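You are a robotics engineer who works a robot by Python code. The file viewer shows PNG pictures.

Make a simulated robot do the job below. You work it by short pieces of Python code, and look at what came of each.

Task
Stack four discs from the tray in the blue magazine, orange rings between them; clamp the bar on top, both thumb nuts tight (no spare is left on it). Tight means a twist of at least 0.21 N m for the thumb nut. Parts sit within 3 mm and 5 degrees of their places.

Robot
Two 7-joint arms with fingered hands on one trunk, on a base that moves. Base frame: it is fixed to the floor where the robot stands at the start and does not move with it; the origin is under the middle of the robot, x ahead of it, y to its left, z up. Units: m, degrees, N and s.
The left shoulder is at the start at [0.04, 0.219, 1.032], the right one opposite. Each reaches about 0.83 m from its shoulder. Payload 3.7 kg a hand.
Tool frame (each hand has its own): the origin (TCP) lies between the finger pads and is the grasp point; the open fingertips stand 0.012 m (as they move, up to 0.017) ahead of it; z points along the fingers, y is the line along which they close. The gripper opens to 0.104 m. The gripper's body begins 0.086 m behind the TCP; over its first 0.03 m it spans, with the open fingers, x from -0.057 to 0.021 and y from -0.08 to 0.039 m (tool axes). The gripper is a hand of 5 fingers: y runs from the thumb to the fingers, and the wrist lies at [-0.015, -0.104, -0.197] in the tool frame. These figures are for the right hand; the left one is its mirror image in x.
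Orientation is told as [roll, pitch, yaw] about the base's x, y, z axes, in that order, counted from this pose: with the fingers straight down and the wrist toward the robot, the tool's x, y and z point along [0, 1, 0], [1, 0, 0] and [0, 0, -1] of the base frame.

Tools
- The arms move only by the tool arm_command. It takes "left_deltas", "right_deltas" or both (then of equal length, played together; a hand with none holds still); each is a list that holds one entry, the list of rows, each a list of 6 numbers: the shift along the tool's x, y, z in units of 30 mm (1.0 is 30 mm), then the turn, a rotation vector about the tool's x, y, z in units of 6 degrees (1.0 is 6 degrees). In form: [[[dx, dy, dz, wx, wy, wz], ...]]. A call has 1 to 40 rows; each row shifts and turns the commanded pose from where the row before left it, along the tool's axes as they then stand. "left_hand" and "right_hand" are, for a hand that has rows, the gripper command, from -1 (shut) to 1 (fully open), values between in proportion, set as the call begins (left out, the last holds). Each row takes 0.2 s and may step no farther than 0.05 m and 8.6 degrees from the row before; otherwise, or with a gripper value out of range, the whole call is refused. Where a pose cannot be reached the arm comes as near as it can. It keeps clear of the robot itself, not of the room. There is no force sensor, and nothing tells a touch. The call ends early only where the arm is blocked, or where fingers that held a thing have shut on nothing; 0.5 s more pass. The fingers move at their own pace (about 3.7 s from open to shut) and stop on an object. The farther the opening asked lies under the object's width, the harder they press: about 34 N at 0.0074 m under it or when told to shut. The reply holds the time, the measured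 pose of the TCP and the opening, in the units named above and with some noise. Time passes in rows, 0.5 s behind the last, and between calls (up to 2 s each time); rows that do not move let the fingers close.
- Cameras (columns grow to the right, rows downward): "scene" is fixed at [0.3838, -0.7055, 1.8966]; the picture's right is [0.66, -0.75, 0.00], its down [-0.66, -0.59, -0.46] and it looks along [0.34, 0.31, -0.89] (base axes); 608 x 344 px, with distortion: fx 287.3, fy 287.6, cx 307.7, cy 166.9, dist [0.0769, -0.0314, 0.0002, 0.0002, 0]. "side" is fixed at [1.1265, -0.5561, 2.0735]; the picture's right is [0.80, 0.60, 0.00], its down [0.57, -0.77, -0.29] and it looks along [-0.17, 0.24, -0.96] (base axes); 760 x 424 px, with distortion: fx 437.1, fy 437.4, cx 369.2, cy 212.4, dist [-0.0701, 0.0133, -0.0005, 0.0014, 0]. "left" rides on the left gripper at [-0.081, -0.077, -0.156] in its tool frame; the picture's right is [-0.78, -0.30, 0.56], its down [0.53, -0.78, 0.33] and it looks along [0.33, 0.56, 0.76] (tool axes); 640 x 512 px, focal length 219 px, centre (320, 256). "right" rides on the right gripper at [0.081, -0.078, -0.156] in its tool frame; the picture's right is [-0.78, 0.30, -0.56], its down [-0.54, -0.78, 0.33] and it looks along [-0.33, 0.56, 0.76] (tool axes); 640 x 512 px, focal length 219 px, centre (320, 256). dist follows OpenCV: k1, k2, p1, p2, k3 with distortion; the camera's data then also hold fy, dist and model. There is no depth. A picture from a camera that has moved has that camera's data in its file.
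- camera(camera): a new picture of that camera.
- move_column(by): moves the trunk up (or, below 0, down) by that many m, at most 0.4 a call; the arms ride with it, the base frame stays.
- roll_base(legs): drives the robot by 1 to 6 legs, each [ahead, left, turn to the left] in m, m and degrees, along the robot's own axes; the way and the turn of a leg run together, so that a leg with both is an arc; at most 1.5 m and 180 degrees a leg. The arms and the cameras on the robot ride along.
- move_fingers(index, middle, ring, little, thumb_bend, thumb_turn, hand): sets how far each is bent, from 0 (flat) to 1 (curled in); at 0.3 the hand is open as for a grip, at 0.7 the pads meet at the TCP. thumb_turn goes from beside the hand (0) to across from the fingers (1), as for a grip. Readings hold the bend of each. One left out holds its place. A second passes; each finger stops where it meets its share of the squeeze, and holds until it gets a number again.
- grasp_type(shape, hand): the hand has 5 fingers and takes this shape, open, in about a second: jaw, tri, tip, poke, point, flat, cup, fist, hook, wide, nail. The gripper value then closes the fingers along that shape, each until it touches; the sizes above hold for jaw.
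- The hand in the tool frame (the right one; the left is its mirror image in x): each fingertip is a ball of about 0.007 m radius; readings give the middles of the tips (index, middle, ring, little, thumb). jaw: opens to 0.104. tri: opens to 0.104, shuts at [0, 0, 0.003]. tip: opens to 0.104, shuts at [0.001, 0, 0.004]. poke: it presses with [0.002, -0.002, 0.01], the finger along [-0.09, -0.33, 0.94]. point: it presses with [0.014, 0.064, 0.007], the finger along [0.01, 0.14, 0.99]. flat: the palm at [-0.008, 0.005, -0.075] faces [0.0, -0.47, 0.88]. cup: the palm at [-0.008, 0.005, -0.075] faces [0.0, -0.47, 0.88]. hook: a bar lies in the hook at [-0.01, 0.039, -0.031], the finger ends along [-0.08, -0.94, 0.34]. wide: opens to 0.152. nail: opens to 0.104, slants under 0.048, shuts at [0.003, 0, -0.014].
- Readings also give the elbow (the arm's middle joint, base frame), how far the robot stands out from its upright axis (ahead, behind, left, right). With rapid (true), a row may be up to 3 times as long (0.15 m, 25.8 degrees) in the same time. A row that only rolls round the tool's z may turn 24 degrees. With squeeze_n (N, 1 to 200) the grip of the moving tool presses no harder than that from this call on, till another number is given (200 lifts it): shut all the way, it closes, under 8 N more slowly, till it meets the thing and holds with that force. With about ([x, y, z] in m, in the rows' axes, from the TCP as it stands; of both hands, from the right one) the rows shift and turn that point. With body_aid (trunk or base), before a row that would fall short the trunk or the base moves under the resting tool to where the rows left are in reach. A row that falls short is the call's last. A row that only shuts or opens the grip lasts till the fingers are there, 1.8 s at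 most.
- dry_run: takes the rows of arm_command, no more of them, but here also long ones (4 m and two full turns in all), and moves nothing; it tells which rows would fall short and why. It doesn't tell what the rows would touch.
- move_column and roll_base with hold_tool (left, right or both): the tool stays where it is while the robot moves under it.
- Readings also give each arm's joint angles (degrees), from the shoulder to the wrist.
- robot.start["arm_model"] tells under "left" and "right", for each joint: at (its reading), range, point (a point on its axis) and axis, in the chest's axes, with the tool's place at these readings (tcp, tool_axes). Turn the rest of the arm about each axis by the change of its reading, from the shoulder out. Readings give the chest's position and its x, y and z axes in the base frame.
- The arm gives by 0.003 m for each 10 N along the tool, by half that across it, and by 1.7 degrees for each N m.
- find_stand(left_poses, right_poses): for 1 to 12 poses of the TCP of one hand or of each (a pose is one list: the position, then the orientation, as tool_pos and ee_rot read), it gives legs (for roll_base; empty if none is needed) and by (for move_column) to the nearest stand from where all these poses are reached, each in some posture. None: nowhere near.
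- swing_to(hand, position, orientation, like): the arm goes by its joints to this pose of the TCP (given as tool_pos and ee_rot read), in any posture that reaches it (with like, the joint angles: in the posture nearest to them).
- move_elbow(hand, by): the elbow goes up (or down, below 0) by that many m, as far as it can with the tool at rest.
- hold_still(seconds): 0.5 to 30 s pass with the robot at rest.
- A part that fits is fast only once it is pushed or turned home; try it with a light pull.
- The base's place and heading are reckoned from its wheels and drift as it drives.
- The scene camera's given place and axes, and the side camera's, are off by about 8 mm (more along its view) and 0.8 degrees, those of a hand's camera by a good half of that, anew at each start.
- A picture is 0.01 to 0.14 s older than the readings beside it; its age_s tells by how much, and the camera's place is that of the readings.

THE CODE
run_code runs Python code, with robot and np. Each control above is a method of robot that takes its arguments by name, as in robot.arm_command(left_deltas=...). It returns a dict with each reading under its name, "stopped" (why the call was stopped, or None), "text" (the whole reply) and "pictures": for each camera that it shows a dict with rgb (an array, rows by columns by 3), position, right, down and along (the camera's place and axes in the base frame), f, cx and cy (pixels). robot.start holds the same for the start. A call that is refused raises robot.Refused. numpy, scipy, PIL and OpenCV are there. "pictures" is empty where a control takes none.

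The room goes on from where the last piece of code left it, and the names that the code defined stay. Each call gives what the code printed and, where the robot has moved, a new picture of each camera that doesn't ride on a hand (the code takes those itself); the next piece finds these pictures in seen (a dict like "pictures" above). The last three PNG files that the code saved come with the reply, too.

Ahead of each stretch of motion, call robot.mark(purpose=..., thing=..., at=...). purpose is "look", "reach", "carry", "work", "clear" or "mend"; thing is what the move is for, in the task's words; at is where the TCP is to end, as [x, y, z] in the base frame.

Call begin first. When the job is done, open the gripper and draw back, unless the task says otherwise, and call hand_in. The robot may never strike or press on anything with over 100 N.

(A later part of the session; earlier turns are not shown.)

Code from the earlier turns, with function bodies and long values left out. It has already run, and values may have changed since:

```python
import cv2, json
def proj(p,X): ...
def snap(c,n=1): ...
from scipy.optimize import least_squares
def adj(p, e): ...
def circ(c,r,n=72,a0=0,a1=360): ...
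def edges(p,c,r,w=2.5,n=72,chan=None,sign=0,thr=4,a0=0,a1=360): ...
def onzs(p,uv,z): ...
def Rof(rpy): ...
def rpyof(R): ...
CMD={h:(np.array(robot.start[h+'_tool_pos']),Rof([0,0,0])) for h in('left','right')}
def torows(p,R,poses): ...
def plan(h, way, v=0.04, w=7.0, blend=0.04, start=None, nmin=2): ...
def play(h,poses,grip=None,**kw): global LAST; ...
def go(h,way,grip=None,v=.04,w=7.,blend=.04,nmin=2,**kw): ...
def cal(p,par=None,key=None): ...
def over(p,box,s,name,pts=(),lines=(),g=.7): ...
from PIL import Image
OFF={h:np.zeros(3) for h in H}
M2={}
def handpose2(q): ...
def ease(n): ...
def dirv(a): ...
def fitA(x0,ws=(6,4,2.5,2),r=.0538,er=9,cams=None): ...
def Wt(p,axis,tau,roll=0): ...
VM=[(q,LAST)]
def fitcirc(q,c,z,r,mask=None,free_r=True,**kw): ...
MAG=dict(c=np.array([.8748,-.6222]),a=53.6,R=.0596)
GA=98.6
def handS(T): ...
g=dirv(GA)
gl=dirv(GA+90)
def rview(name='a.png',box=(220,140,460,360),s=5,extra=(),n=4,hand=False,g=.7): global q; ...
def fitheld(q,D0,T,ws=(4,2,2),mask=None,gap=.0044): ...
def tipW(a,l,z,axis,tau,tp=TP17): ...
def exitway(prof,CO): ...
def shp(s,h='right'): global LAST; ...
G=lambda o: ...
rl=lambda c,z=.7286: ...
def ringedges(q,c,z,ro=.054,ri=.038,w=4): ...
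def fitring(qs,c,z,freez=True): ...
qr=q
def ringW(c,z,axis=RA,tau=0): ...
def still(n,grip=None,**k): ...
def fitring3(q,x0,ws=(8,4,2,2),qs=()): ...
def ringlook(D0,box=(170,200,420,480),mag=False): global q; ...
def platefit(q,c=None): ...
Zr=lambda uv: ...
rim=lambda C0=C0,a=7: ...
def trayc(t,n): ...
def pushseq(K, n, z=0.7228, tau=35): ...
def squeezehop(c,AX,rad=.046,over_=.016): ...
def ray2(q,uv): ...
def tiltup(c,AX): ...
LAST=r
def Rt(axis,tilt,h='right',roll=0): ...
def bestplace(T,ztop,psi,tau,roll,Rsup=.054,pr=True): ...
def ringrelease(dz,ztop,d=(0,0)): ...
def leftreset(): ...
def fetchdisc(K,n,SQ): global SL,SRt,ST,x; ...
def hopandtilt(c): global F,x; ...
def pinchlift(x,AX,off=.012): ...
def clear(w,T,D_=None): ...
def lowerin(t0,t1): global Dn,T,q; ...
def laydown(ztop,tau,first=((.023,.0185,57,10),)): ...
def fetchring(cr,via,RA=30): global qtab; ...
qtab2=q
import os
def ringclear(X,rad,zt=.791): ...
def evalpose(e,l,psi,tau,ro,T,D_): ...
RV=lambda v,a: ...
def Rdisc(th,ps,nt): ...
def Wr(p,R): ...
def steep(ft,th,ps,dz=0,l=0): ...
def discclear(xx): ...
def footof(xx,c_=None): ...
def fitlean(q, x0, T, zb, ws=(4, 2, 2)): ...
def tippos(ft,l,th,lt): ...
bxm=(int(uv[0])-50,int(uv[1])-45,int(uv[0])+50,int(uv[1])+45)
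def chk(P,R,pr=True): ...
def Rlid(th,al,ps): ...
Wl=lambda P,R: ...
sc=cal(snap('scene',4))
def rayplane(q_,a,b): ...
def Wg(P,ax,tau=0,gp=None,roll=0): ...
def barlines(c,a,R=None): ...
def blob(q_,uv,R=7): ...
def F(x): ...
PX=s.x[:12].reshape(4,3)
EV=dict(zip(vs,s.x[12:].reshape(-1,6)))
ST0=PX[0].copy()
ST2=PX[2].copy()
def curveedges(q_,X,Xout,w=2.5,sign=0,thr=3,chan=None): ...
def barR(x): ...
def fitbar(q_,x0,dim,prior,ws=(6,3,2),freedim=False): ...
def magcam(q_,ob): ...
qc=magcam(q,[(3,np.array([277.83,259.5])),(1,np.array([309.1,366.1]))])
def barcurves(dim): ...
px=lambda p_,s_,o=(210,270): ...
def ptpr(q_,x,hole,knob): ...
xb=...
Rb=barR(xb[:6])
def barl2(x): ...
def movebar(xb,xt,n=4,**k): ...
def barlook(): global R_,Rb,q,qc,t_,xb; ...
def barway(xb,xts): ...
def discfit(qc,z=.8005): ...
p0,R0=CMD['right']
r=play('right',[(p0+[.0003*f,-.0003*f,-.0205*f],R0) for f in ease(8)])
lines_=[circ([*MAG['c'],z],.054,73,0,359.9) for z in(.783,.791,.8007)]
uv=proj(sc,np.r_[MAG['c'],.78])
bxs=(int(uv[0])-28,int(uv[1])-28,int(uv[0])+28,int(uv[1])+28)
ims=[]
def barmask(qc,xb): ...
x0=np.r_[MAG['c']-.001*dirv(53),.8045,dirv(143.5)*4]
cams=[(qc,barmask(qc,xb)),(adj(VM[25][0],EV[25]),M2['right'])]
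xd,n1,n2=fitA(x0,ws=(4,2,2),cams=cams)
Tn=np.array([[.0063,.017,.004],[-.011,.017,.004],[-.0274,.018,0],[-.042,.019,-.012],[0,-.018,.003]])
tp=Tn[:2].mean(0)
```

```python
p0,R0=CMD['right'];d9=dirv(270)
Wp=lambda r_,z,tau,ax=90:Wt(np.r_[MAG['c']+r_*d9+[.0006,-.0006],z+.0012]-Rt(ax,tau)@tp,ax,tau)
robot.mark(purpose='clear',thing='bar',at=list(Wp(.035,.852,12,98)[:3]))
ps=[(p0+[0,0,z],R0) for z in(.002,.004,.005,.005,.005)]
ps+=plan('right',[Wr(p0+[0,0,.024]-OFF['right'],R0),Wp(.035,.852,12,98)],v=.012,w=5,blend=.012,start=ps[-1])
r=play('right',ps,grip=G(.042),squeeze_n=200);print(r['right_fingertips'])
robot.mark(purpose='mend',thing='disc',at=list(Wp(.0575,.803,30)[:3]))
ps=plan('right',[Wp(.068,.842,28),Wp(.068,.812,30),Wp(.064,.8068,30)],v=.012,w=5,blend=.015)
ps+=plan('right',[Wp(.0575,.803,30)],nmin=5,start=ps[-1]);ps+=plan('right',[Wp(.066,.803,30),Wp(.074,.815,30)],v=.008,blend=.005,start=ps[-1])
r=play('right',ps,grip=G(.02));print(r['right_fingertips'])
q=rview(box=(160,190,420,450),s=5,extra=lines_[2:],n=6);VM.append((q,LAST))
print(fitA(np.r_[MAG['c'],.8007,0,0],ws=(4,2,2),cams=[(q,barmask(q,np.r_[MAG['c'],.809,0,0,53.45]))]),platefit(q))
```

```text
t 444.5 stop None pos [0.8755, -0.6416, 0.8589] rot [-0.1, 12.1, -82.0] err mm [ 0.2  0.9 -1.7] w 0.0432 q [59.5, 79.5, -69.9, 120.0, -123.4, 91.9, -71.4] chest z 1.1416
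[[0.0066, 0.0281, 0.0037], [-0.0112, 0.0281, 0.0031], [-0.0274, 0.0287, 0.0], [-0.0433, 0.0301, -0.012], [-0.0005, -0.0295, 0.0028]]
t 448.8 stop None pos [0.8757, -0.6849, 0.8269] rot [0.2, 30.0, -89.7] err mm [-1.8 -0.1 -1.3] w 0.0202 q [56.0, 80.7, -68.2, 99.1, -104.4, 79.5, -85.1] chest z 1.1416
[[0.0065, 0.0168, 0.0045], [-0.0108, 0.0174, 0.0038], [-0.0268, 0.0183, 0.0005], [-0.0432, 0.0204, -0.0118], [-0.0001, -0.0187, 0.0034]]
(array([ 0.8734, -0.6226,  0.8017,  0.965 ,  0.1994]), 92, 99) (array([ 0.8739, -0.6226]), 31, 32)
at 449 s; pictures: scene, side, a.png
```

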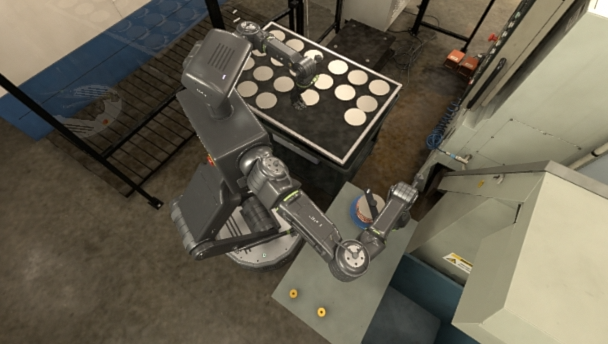

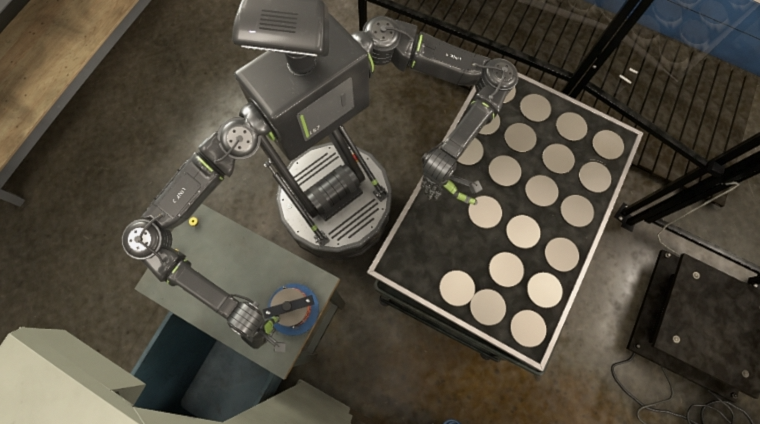

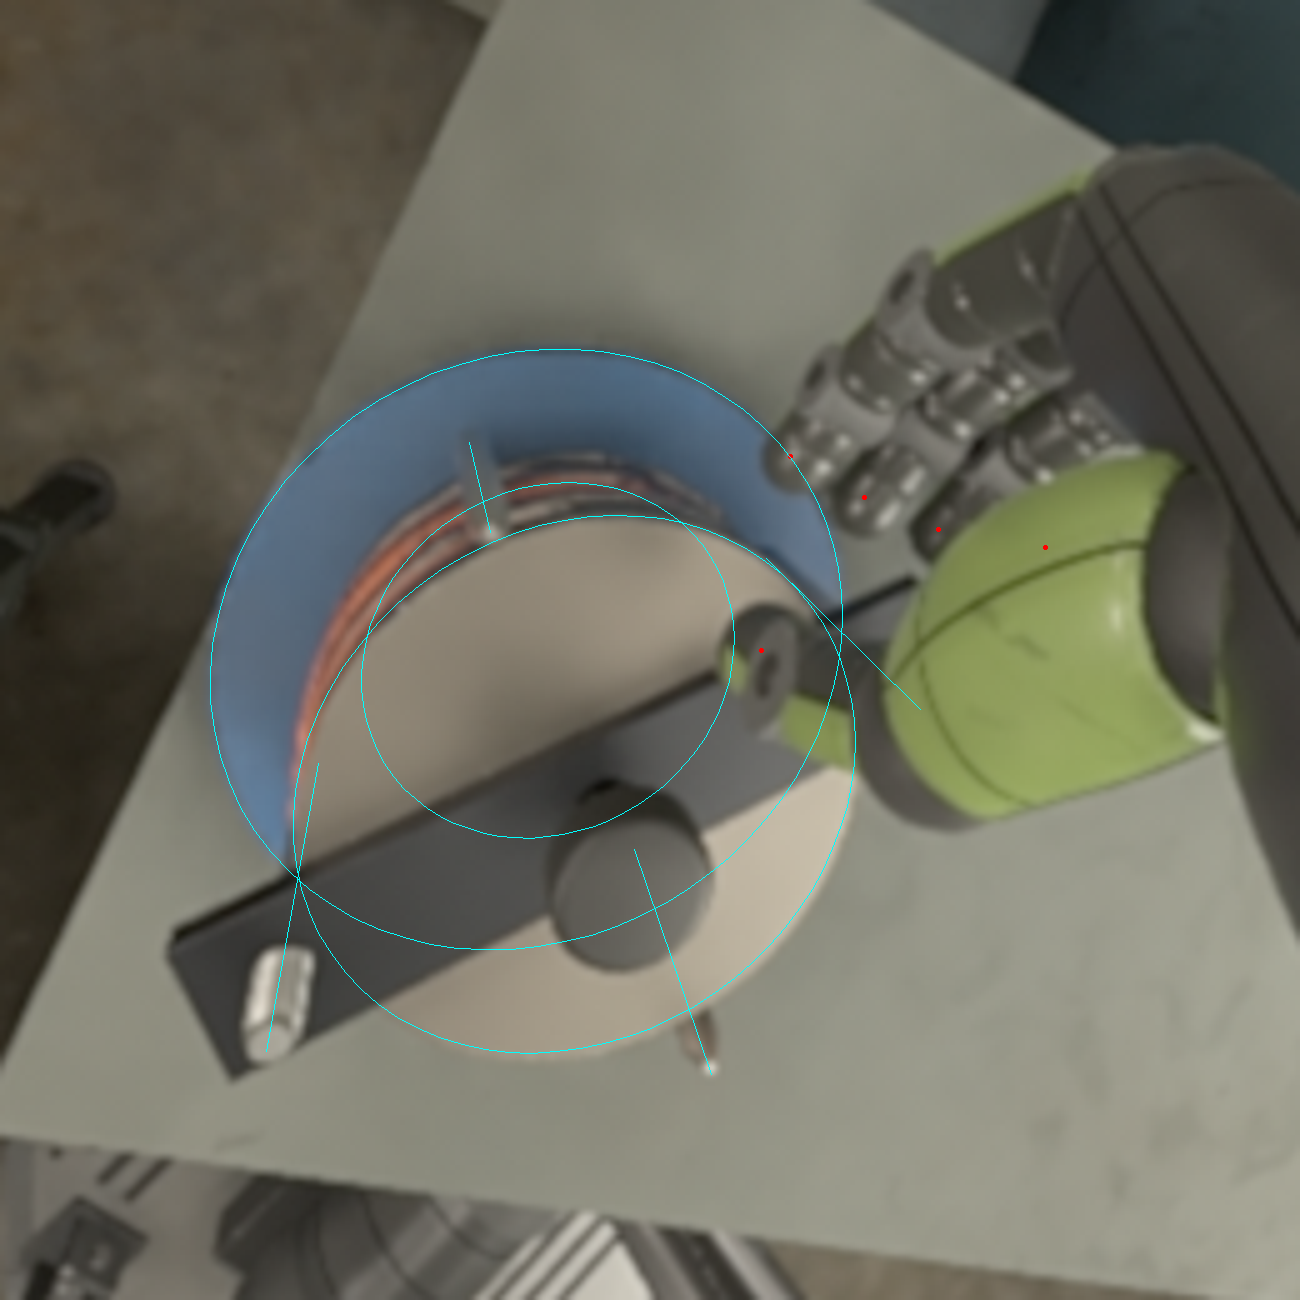

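```python
for nm,S_ in(('near',ST0),('far',ST2)):
  for z in(.838,.821):
    for ax0,ax1 in((40,200),(40,-140)):
        ps=plan('right',[Wg([*S_[:2],.88],60),Wg([*S_[:2],z],ax0)],v=.05,w=8);n0=len(ps);axs=np.arange(ax0,ax1,10*np.sign(ax1-ax0))[1:]
        ps+=[(lambda w:(w[:3],Rof(w[3:])))(Wg([*S_[:2],z],a)) for a in axs]
        t=robot.dry_run(right_deltas=[torows(*CMD['right'],ps)])['text'];import re
        m=re.search(r'\(row (\d+): ([^;]*)',t);print(nm,z,(axs[int(m.group(1))-1-n0] if int(m.group(1))>n0 else 'early',m.group(2)) if m else ('ok to',axs[-1]))
print([j['range'] for j in robot.start['arm_model']['right']['joints']] if 'joints' in robot.start['arm_model']['right'] else robot.start['arm_model']['right'])
sdq=cal(snap('side',8));sc=cal(snap('scene',8))
for n_ in([.434,-.605],[.459,-.718]):
    for q_ in(sdq,sc,qtab2,qtab):
        try:print(fitcirc(q_,n_,.736 if q_['name']=='right' else .733,.0138,sign=-1,chan=[1,0,-1] if q_['name']!='right' else [1,0,0]))
        except Exception as e:print(e)
```

```text
near 0.838 ('ok to', np.int64(190))
near 0.838 ('ok to', np.int64(-130))
near 0.821 ('ok to', np.int64(190))
near 0.821 ('ok to', np.int64(-130))
far 0.838 ('ok to', np.int64(190))
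far 0.838 ('ok to', np.int64(-130))
far 0.821 (np.int64(190), 'joint 7 at its end (1 is at the shoulder)')
far 0.821 ('ok to', np.int64(-130))
{'at': [45.67, 123.74, -33.57, 117.7, 113.42, -56.88, 7.82], 'range': [[-66.0, 170.0], [-23.0, 147.0], [-147.0, 147.0], [2.0, 144.0], [-164.0, 164.0], [-115.0, 115.0], [-172.0, 172.0]], 'point': [[0.0397, -0.1481, 0.001], [0.0397, -0.2166, 0.0011], [0.0019, -0.2957, 0.0382], [-0.0682, -0.4862, 0.1304], [0.0262, -0.493, 0.1457], [0.2236, -0.4702, 0.1582], [0.2567, -0.4703, 0.1143]], 'axis': [[0.0, -1.0, 0.0024], [-0.6986, -0.0017, -0.7155], [-0.3974, -0.8306, 0.39], [-0.1095, 0.4649, 0.8786], [0.9914, 0.1148, 0.0628], [0.1093, -0.9903, 0.0853], [0.602, -0.0023, -0.7985]], 'slides': [False, False, False, False, False, False, False], 'tcp': [0.328, -0.4558, -0.0391], 'tool_axes': [[-0.0006, 1.0, -0.0034], [1.0, 0.0006, 0.0003], [0.0003, -0.0034, -1.0]]}
(array([ 0.4336, -0.605 ]), np.float64(0.01453756605497565), 114, 120)
(array([ 0.4347, -0.6045]), np.float64(0.013775224367633454), 120, 120)
(array([ 0.4375, -0.6047]), np.float64(0.010717520781092291), 71, 92)
(array([ 0.436 , -0.6052]), np.float64(0.01673309258314786), 32, 41)
(array([ 0.4575, -0.7134]), np.float64(0.011495654953689495), 41, 41)
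(array([ 0.4595, -0.7182]), np.float64(0.013712886670460408), 120, 120)
(array([ 0.4596, -0.7199]), np.float64(0.013818708316518505), 120, 120)
(array([ 0.4594, -0.7203]), np.float64(0.013789486213280465), 120, 120)
at 449 s; pictures: scene, side
```

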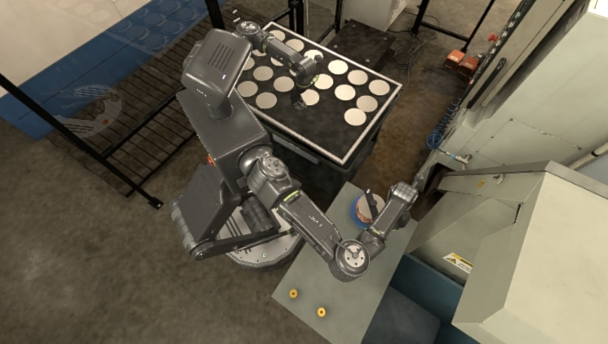

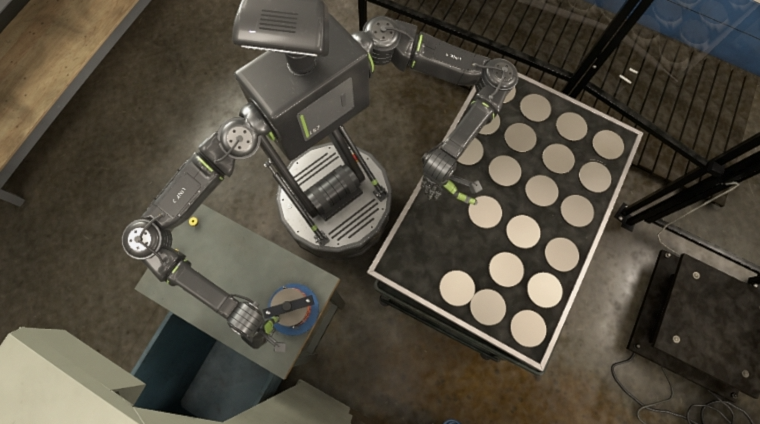

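```python
N1=np.array([.4345,-.6058]);N2=np.array([.4595,-.7200])
for ax in(20,40,60,80):
    way=[Wt([.872,-.71,.875],88,28),Wg([.60,-.715,.86],(ax*2+88)/3,8),Wg([*N2,.81],ax),Wg([*N2,.752],ax)]
    ps=plan('right',way+[Wg([*N2,.732],ax)],v=.04,w=7,blend=.05);print(ax,len(ps),robot.dry_run(right_deltas=[torows(*CMD['right'],ps)])['text'][:160])
```

```text
20 17 every row is in reach
right fingertips at the last pose, as now bent (base frame): [[0.446, -0.734, 0.73], [0.44, -0.718, 0.73], [0.434, -0.703, 0.734], [0.427,
40 16 every row is in reach
right fingertips at the last pose, as now bent (base frame): [[0.452, -0.738, 0.729], [0.441, -0.725, 0.729], [0.43, -0.713, 0.733], [0.41
60 16 every row is in reach
right fingertips at the last pose, as now bent (base frame): [[0.458, -0.739, 0.73], [0.444, -0.73, 0.73], [0.429, -0.723, 0.734], [0.414,
80 16 every row is in reach
right fingertips at the last pose, as now bent (base frame): [[0.465, -0.738, 0.73], [0.448, -0.735, 0.73], [0.432, -0.733, 0.734], [0.416
at 449 s; pictures: scene, side
```

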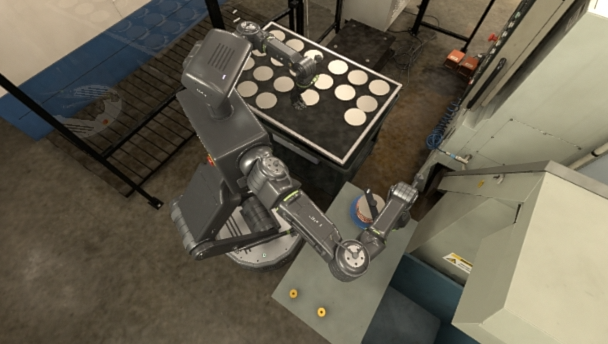

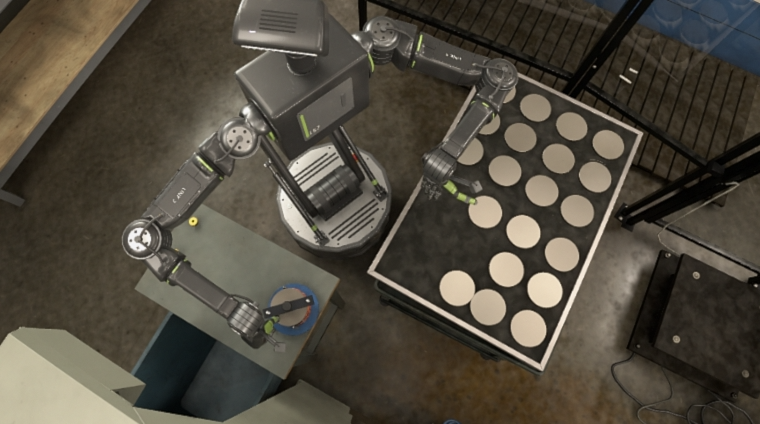

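```python
AXN=40
robot.mark(purpose='reach',thing='thumb nut',at=list(Wg([*N2,.732],AXN)[:3]))
shp('tri')
way=[Wt([.872,-.71,.882],88,27),Wg([.60,-.715,.865],56,8),Wg([*N2,.81],AXN),Wg([*N2,.753],AXN)]
r=go('right',way,grip=G(.05),v=.036,w=7,blend=.04);print(r['right_fingertips'],r['right_shape'])
q=rview(box=(240,230,400,370),s=7,extra=[circ([*N2,.736],.0138,50,0,359)],n=6);print(handpose2(q)[0]-(CMD['right'][0]-OFF['right']))
print(fitcirc(q,N2,.736,.0138,sign=-1,chan=[1,0,0]));qn=[q]
```

```text
449.7 None [[0.0081, 0.0551, 0.0039], [-0.0091, 0.0589, 0.0038], [-0.0245, -0.0079, -0.0524], [-0.0369, -0.0096, -0.0579], [0.0005, -0.0585, 0.0021]] 0.0981
t 453.7 stop None pos [0.4602, -0.7218, 0.7554] rot [0.1, 0.0, -140.1] err mm [-1.4  0.4 -1.6] w 0.05 q [58.9, 121.0, -124.0, 121.7, -143.8, 62.2, -23.7] chest z 1.1412
[[0.0086, 0.0319, 0.0041], [-0.0085, 0.0326, 0.004], [-0.0249, -0.0069, -0.0555], [-0.0373, -0.0078, -0.061], [0.0006, -0.0327, 0.003]] tri
[-0.0007 -0.0003 -0.0022]
(array([ 0.461 , -0.7203]), np.float64(0.01388197657688284), 120, 120)
at 454 s; pictures: scene, side, a.png
```

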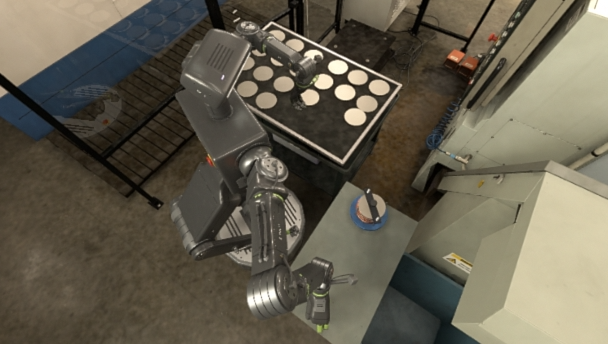

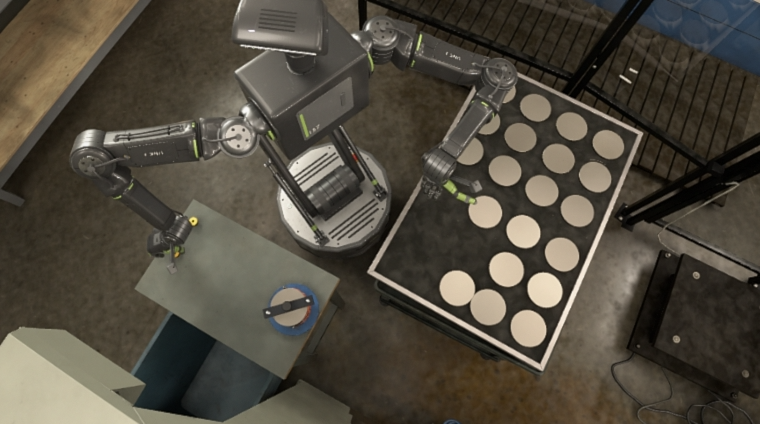

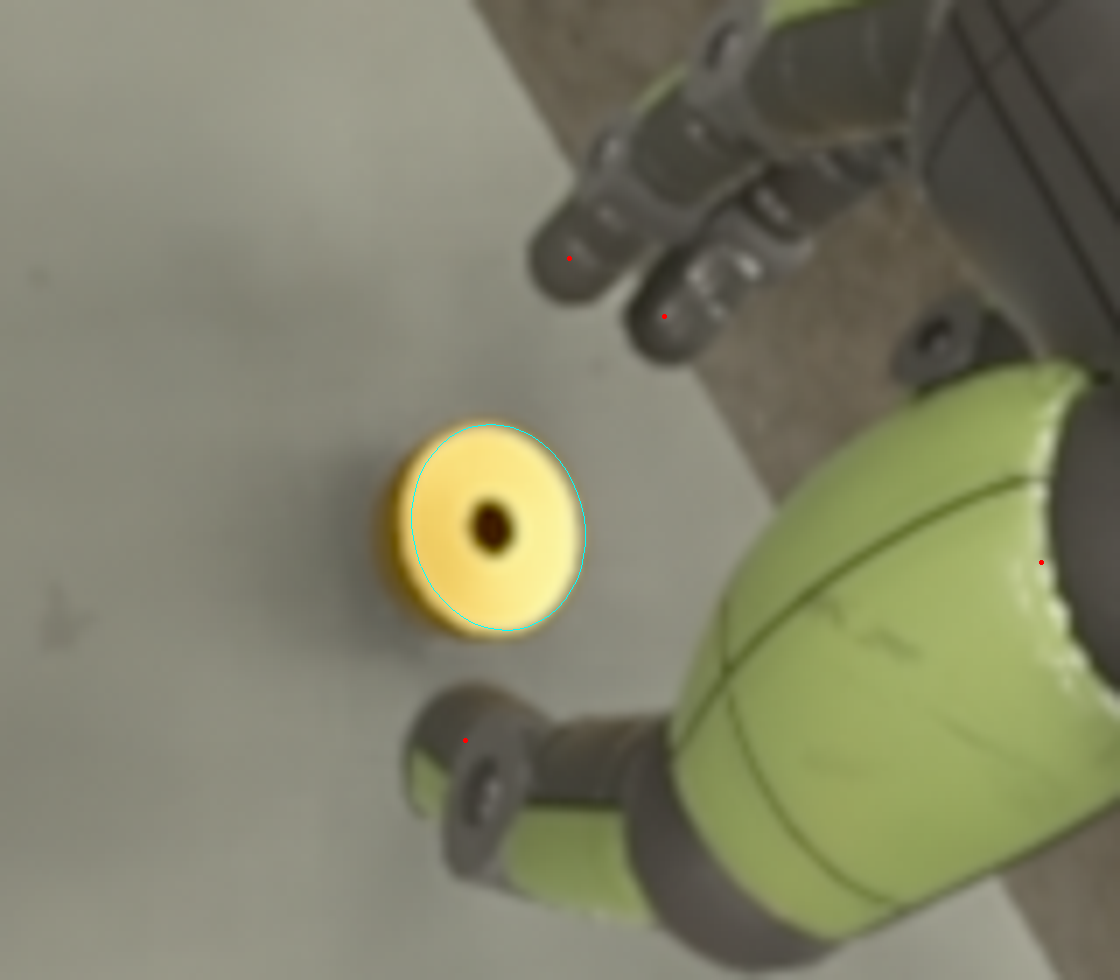

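```python
Vs=[qr,qtab,qtab2,q,VM[4][0],VM[7][0]];Es=[]
for q_ in Vs:
    c_=fitcirc(q_,N2,.736,.0138,sign=-1,chan=[1,0,0])[0];Es.append(proj(q_,np.r_[c_,.736]));print(c_,q_['position'])
s=least_squares(lambda X:np.concatenate([(proj(q_,X)-uv)*np.linalg.norm(X-q_['position']) for q_,uv in zip(Vs,Es)]),np.r_[N2,.736],x_scale=.001);print(s.x)
ims=[]
for q_ in(qr,qtab,q):
    c_=fitcirc(q_,N2,.736,.0138,sign=-1,chan=[1,0,0])[0];uv=proj(q_,np.r_[c_,.733]);bx_=(int(uv[0])-25,int(uv[1])-25,int(uv[0])+25,int(uv[1])+25)
    over(q_,bx_,12,'t.png',g=.5,lines=[circ([*c_,z],.0138,50,0,359) for z in(.736,.726)]);ims.append(np.array(Image.open('t.png')))
Image.fromarray(np.hstack(ims)).save('a.png');os.remove('t.png')
sc=cal(snap('scene',8));sdq=cal(snap('side',8));ims=[]
over(sc,bxs,14,'b.png',lines=[barlines([*MAG['c'],.8087],53.45)[0]]);over(sdq,bxm,9,'c.png',lines=[barlines([*MAG['c'],.8087],53.45)[0]])
```

```text
[ 0.4598 -0.7196] [ 0.7281 -0.6384  0.917 ]
[ 0.4594 -0.7203] [ 0.5823 -0.6829  0.8732]
[ 0.4596 -0.7199] [ 0.5676 -0.6869  0.9284]
[ 0.461  -0.7203] [ 0.5742 -0.7374  0.9152]
[ 0.4585 -0.7201] [ 0.9062 -0.7038  1.0087]
[ 0.4617 -0.7206] [ 0.9048 -0.7039  1.0203]
[ 0.4599 -0.7201  0.7359]
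at 454 s; pictures: a.png, b.png, c.png
```

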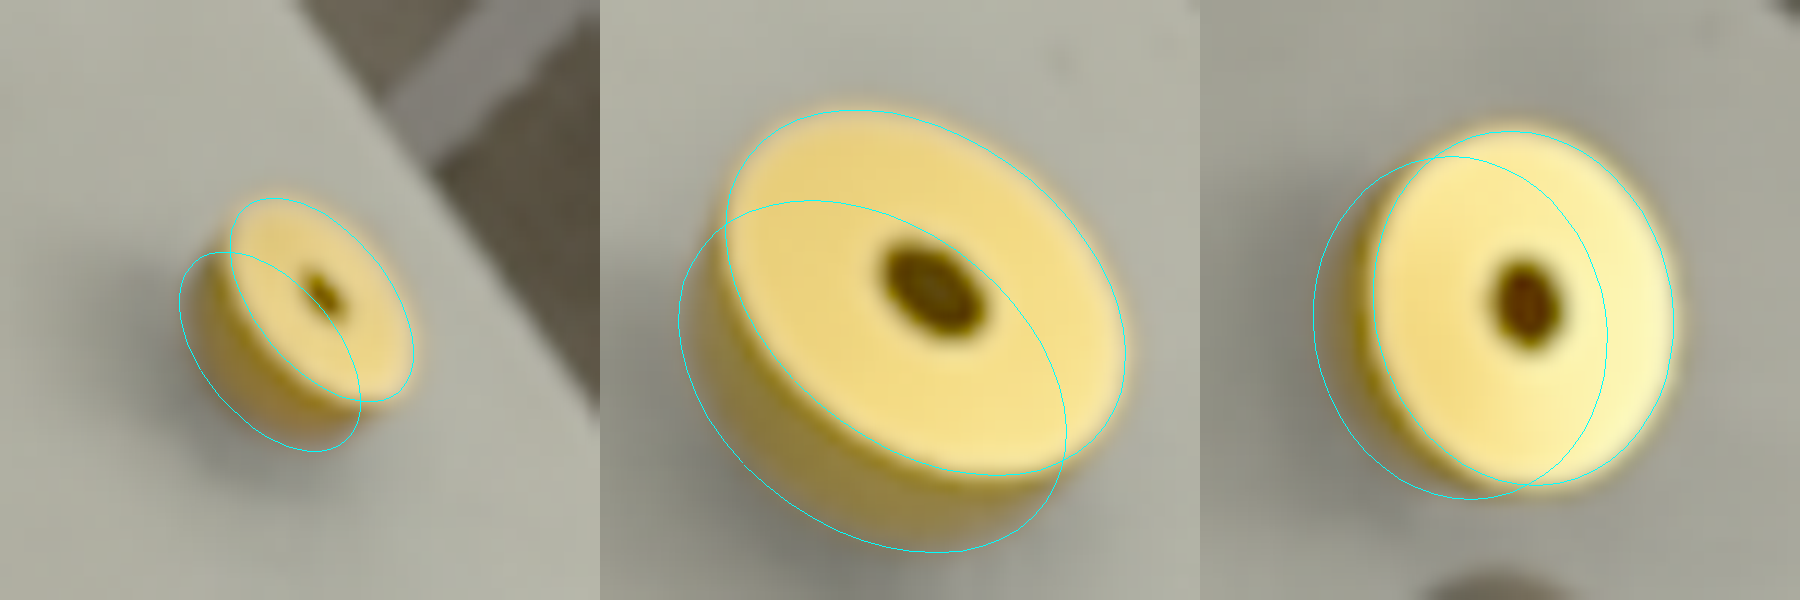

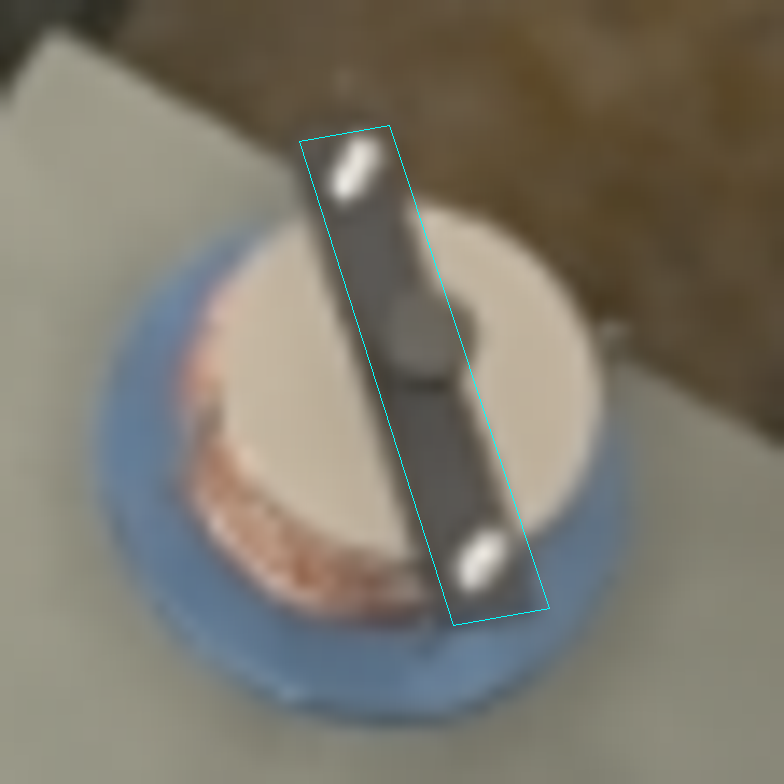

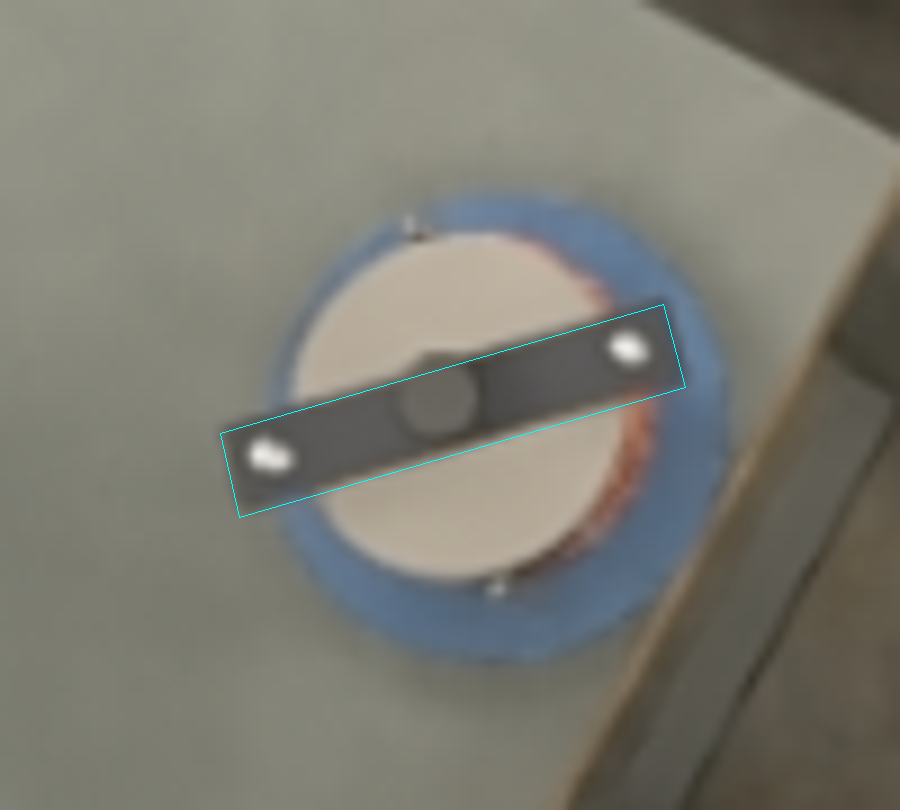

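```python
GP=np.array([0,.0005,.0036])
r=go('right',[Wg([.4614,-.7201,.7327],AXN)],grip=G(.036),v=.012,nmin=4);print(r['right_fingertips'])
r=still(1,-1,squeeze_n=14);print(r['right_fingertips'],r['right_gripper_width'])
q=rview(box=(270,260,370,360),s=10,n=6);t_,R_=handpose2(q);print(t_-(CMD['right'][0]-OFF['right']));qn.append(q)
def nutfit(q_,c,z,w=(3,2,1.5),free_r=False):
    c=np.array(c,float);rr=.0138
    for w_ in w:
        e=edges(q_,np.r_[c,z],rr,w=w_,n=90,sign=-1,chan=[1,0,0],thr=10);X=onzs(q_,e,z)[:,:2]
        s=least_squares(lambda a:(np.linalg.norm(X-a[:2],axis=1)-(a[2] if free_r else .0138))*1e3,np.r_[c,rr],loss='cauchy',f_scale=.2,x_scale=.001);c=s.x[:2];rr=s.x[2]
    return c,rr,int((np.abs(s.fun)<.3).sum()),len(X)
o=nutfit(q,[.461,-.7203],.736);print(o,'in tool',(np.r_[o[0],.736]-t_)@R_)
```

```text
t 455.5 stop None pos [0.4619, -0.7189, 0.7348] rot [0.1, 0.0, -140.1] err mm [-0.4  1.2 -1.5] w 0.0346 q [61.4, 117.5, -128.8, 119.4, -145.8, 61.6, -20.4] chest z 1.1408
[[0.0091, 0.0249, 0.0035], [-0.0091, 0.0251, 0.0043], [-0.0249, -0.0069, -0.0555], [-0.0359, -0.0081, -0.0616], [-0.0006, -0.0247, 0.0023]]
t 457.0 stop None pos [0.4612, -0.7199, 0.7345] rot [0.1, 0.0, -140.1] err mm [-1.1  0.2 -1.8] w 0.0208 q [61.4, 117.4, -128.7, 119.4, -145.7, 61.7, -20.3] chest z 1.1408
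[[0.009, 0.0176, 0.0042], [-0.0092, 0.0177, 0.0038], [-0.0247, -0.0069, -0.0595], [-0.0356, -0.0078, -0.0667], [-0.0001, -0.0185, 0.0027]] 0.0208
[-0.0004 -0.0008 -0.0028]
(array([ 0.4606, -0.7204]), np.float64(0.0138), 75, 90) in tool [-0.0007  0.0005 -0.0025]
at 457 s; pictures: scene, side, a.png
```

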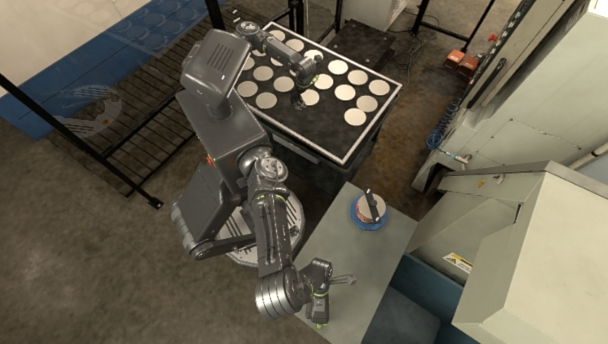

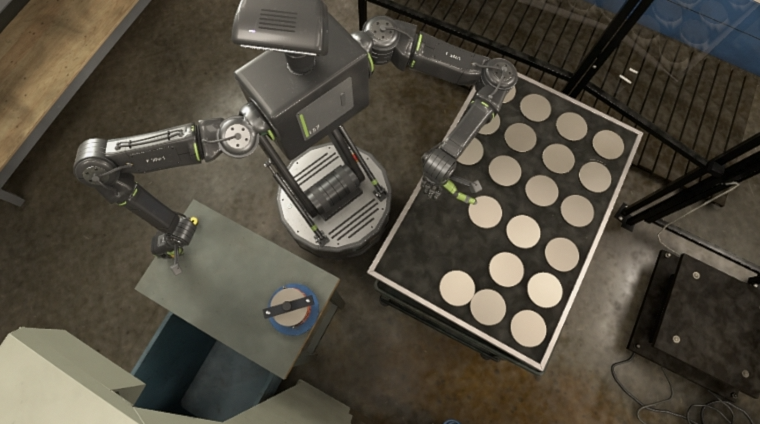

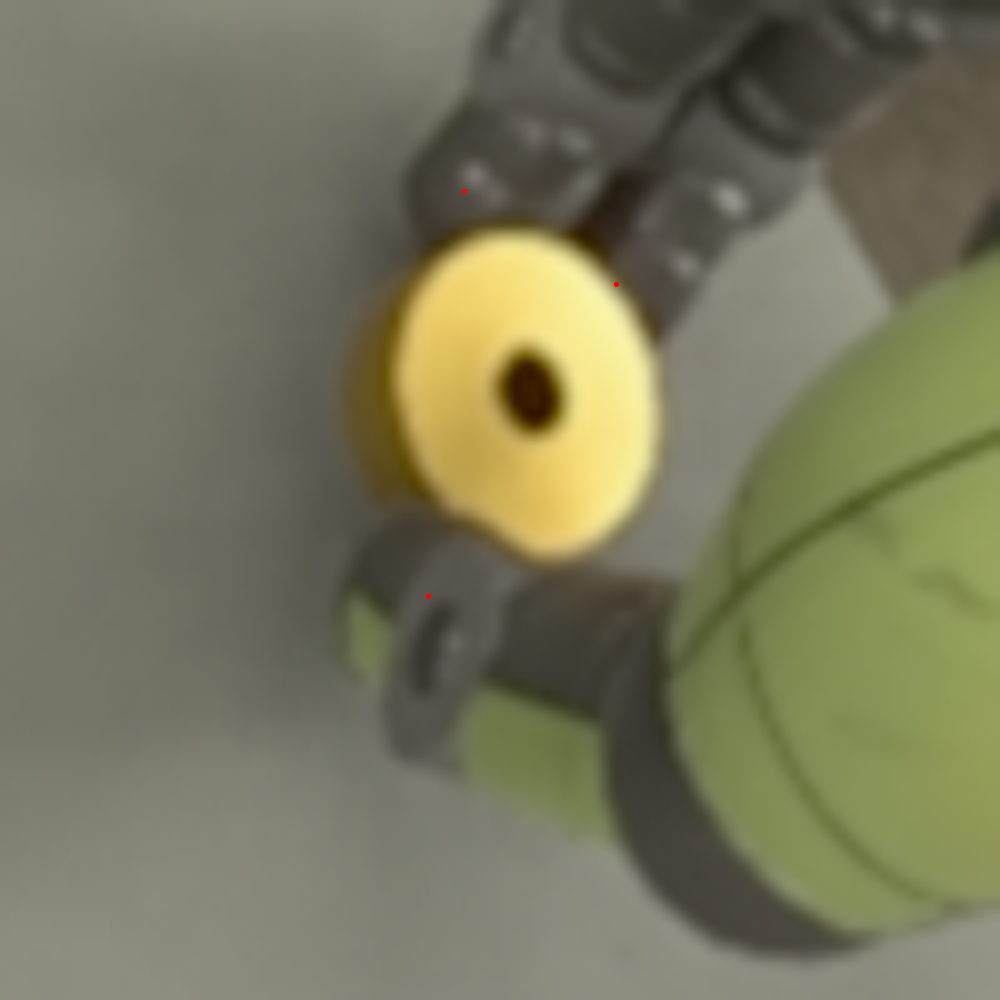

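```python
NT=np.array([-.0005,.0004,-.0022]);AX0=140
way=[Wg([.4614,-.7201,.79],AXN),Wg([.62,-.71,.885],70),Wg([*ST2[:2],.885],AX0-8),Wg([*ST2[:2],.8435],AX0)]
ps=plan('right',way,v=.034,w=7.5,blend=.035);t=robot.dry_run(right_deltas=[torows(*CMD['right'],ps)])['text'];print(len(ps),t[:200])
assert t.startswith('every')
robot.mark(purpose='carry',thing='thumb nut',at=list(Wg([*ST2[:2],.835],AX0)[:3]))
r=play('right',ps);print(r['right_fingertips'],r['right_gripper_width'])
q=rview(box=(170,230,400,430),s=5,n=8,extra=[circ(ST0,.003,40,0,359),circ(ST2,.003,40,0,359)]);t_,R_=handpose2(q);print(t_-(CMD['right'][0]-OFF['right']));qn.append(q)
over(q,(270,260,370,360),10,'b.png',g=.6,lines=[circ(t_+R_@NT,.0138,50,0,359)])
```

```text
19 every row is in reach
right fingertips at the last pose, as now bent (base frame): [[0.857, -0.674, 0.841], [0.846, -0.689, 0.841], [0.816, -0.685, 0.905], [0.809, -0.692, 0.911], [0.824, -0.658, 0.84
t 461.8 stop None pos [0.8388, -0.67, 0.8462] rot [-0.1, -0.1, -40.3] err mm [ 0.   0.2 -0.9] w 0.0194 q [47.7, 99.3, -74.3, 128.1, -142.7, 51.8, -99.7] chest z 1.1432
[[0.009, 0.0176, 0.0042], [-0.0093, 0.0171, 0.0045], [-0.0248, -0.0036, -0.0647], [-0.0368, -0.0064, -0.0694], [-0.0001, -0.0185, 0.0027]] 0.0194
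[ 0.0007  0.     -0.0019]
at 462 s; pictures: scene, side, a.png, b.png
```

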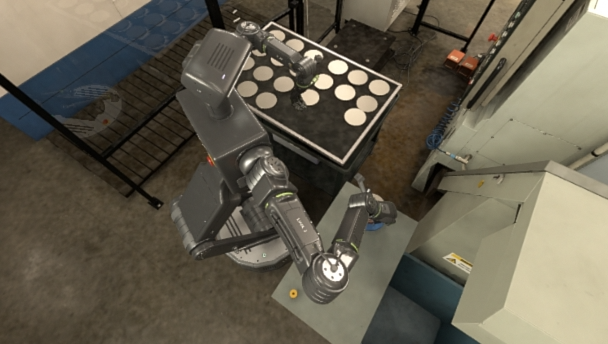

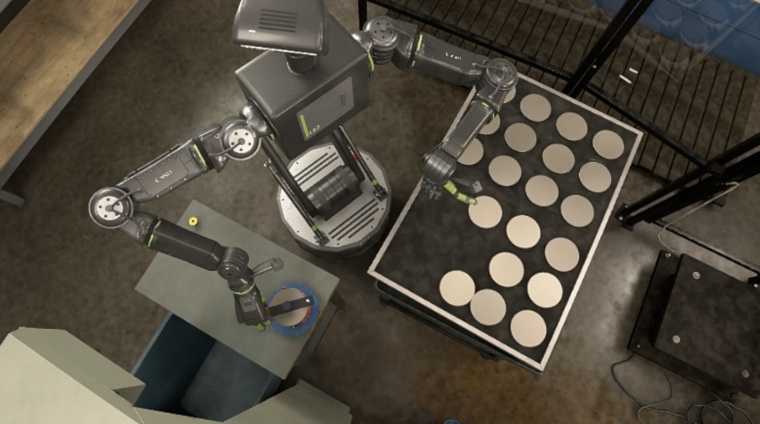

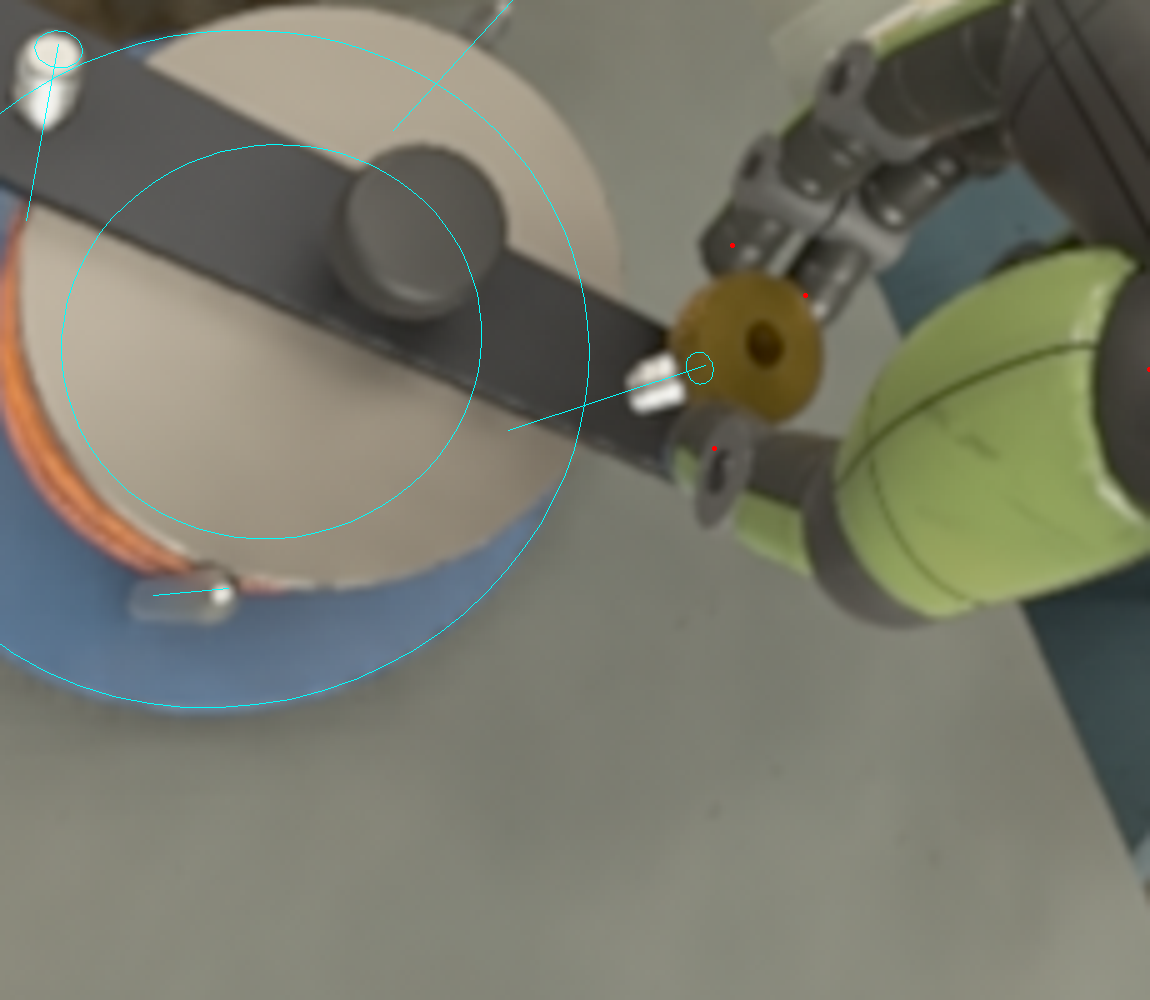

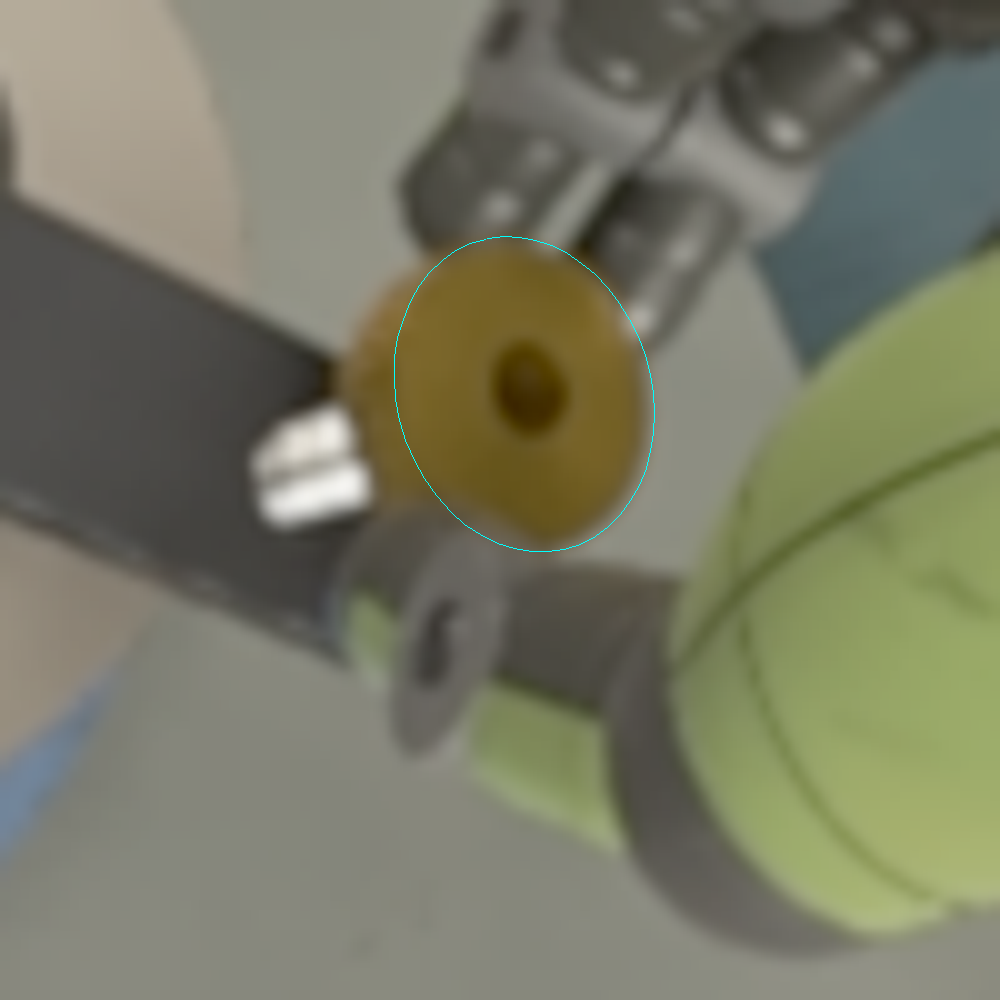

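```python
def tipcrops(q_,name='a.png',js=(0,1,2,3)):
    ims=[];bxs_=[]
    for j in js:
        uv=proj(q_,PX[j]);bx_=(int(uv[0])-10,int(uv[1])-10,int(uv[0])+10,int(uv[1])+10);over(q_,bx_,20,'t.png',g=1.3,lines=[circ(PX[j],.003 if j%2==0 else .0015,40,0,359)]);ims.append(np.array(Image.open('t.png')));bxs_.append(bx_)
    Image.fromarray(np.hstack(ims)).save(name);os.remove('t.png');return bxs_
ob=[(0,px((56,52),5,(170,230))),(1,px((221,594),5,(170,230))),(3,px((504,8),5,(170,230)))]
for j in(1,3):print(blob(q,proj(q,PX[j])),dict(ob)[j])
qc=magcam(q,ob);t_,R_=handpose2(qc);print(tipcrops(qc));NB=NT+[0,0,.0153]
print('nut bottom - stud top',(t_+R_@NB-ST2)*1e3,rpyof(R_))
over(qc,(280,280,345,325),20,'b.png',g=.8,lines=[circ([*ST2[:2],z],.004,50,0,359) for z in(.8087,.815,.825)]+[circ(t_+R_@NT,.0035,50,0,359),circ(t_+R_@(NT+[0,0,.01]),.014,50,0,359)])
```

```text
[213.8915 348.4816] [213.7 348.3]
None [270.3 231.1]
cam [ 0.0003 -0.0004  0.0001  0.003   0.0016 -0.0021] [-0.3466  0.3208  0.1258 -0.242   0.3284 -0.139 ]
[(170, 230, 190, 250), (203, 338, 223, 358), (298, 294, 318, 314), (260, 220, 280, 240)]
nut bottom - stud top [ 1.0915 -1.1187  6.7817] [ -0.1321  -0.2832 -40.092 ]
at 462 s; pictures: a.png, b.png
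```

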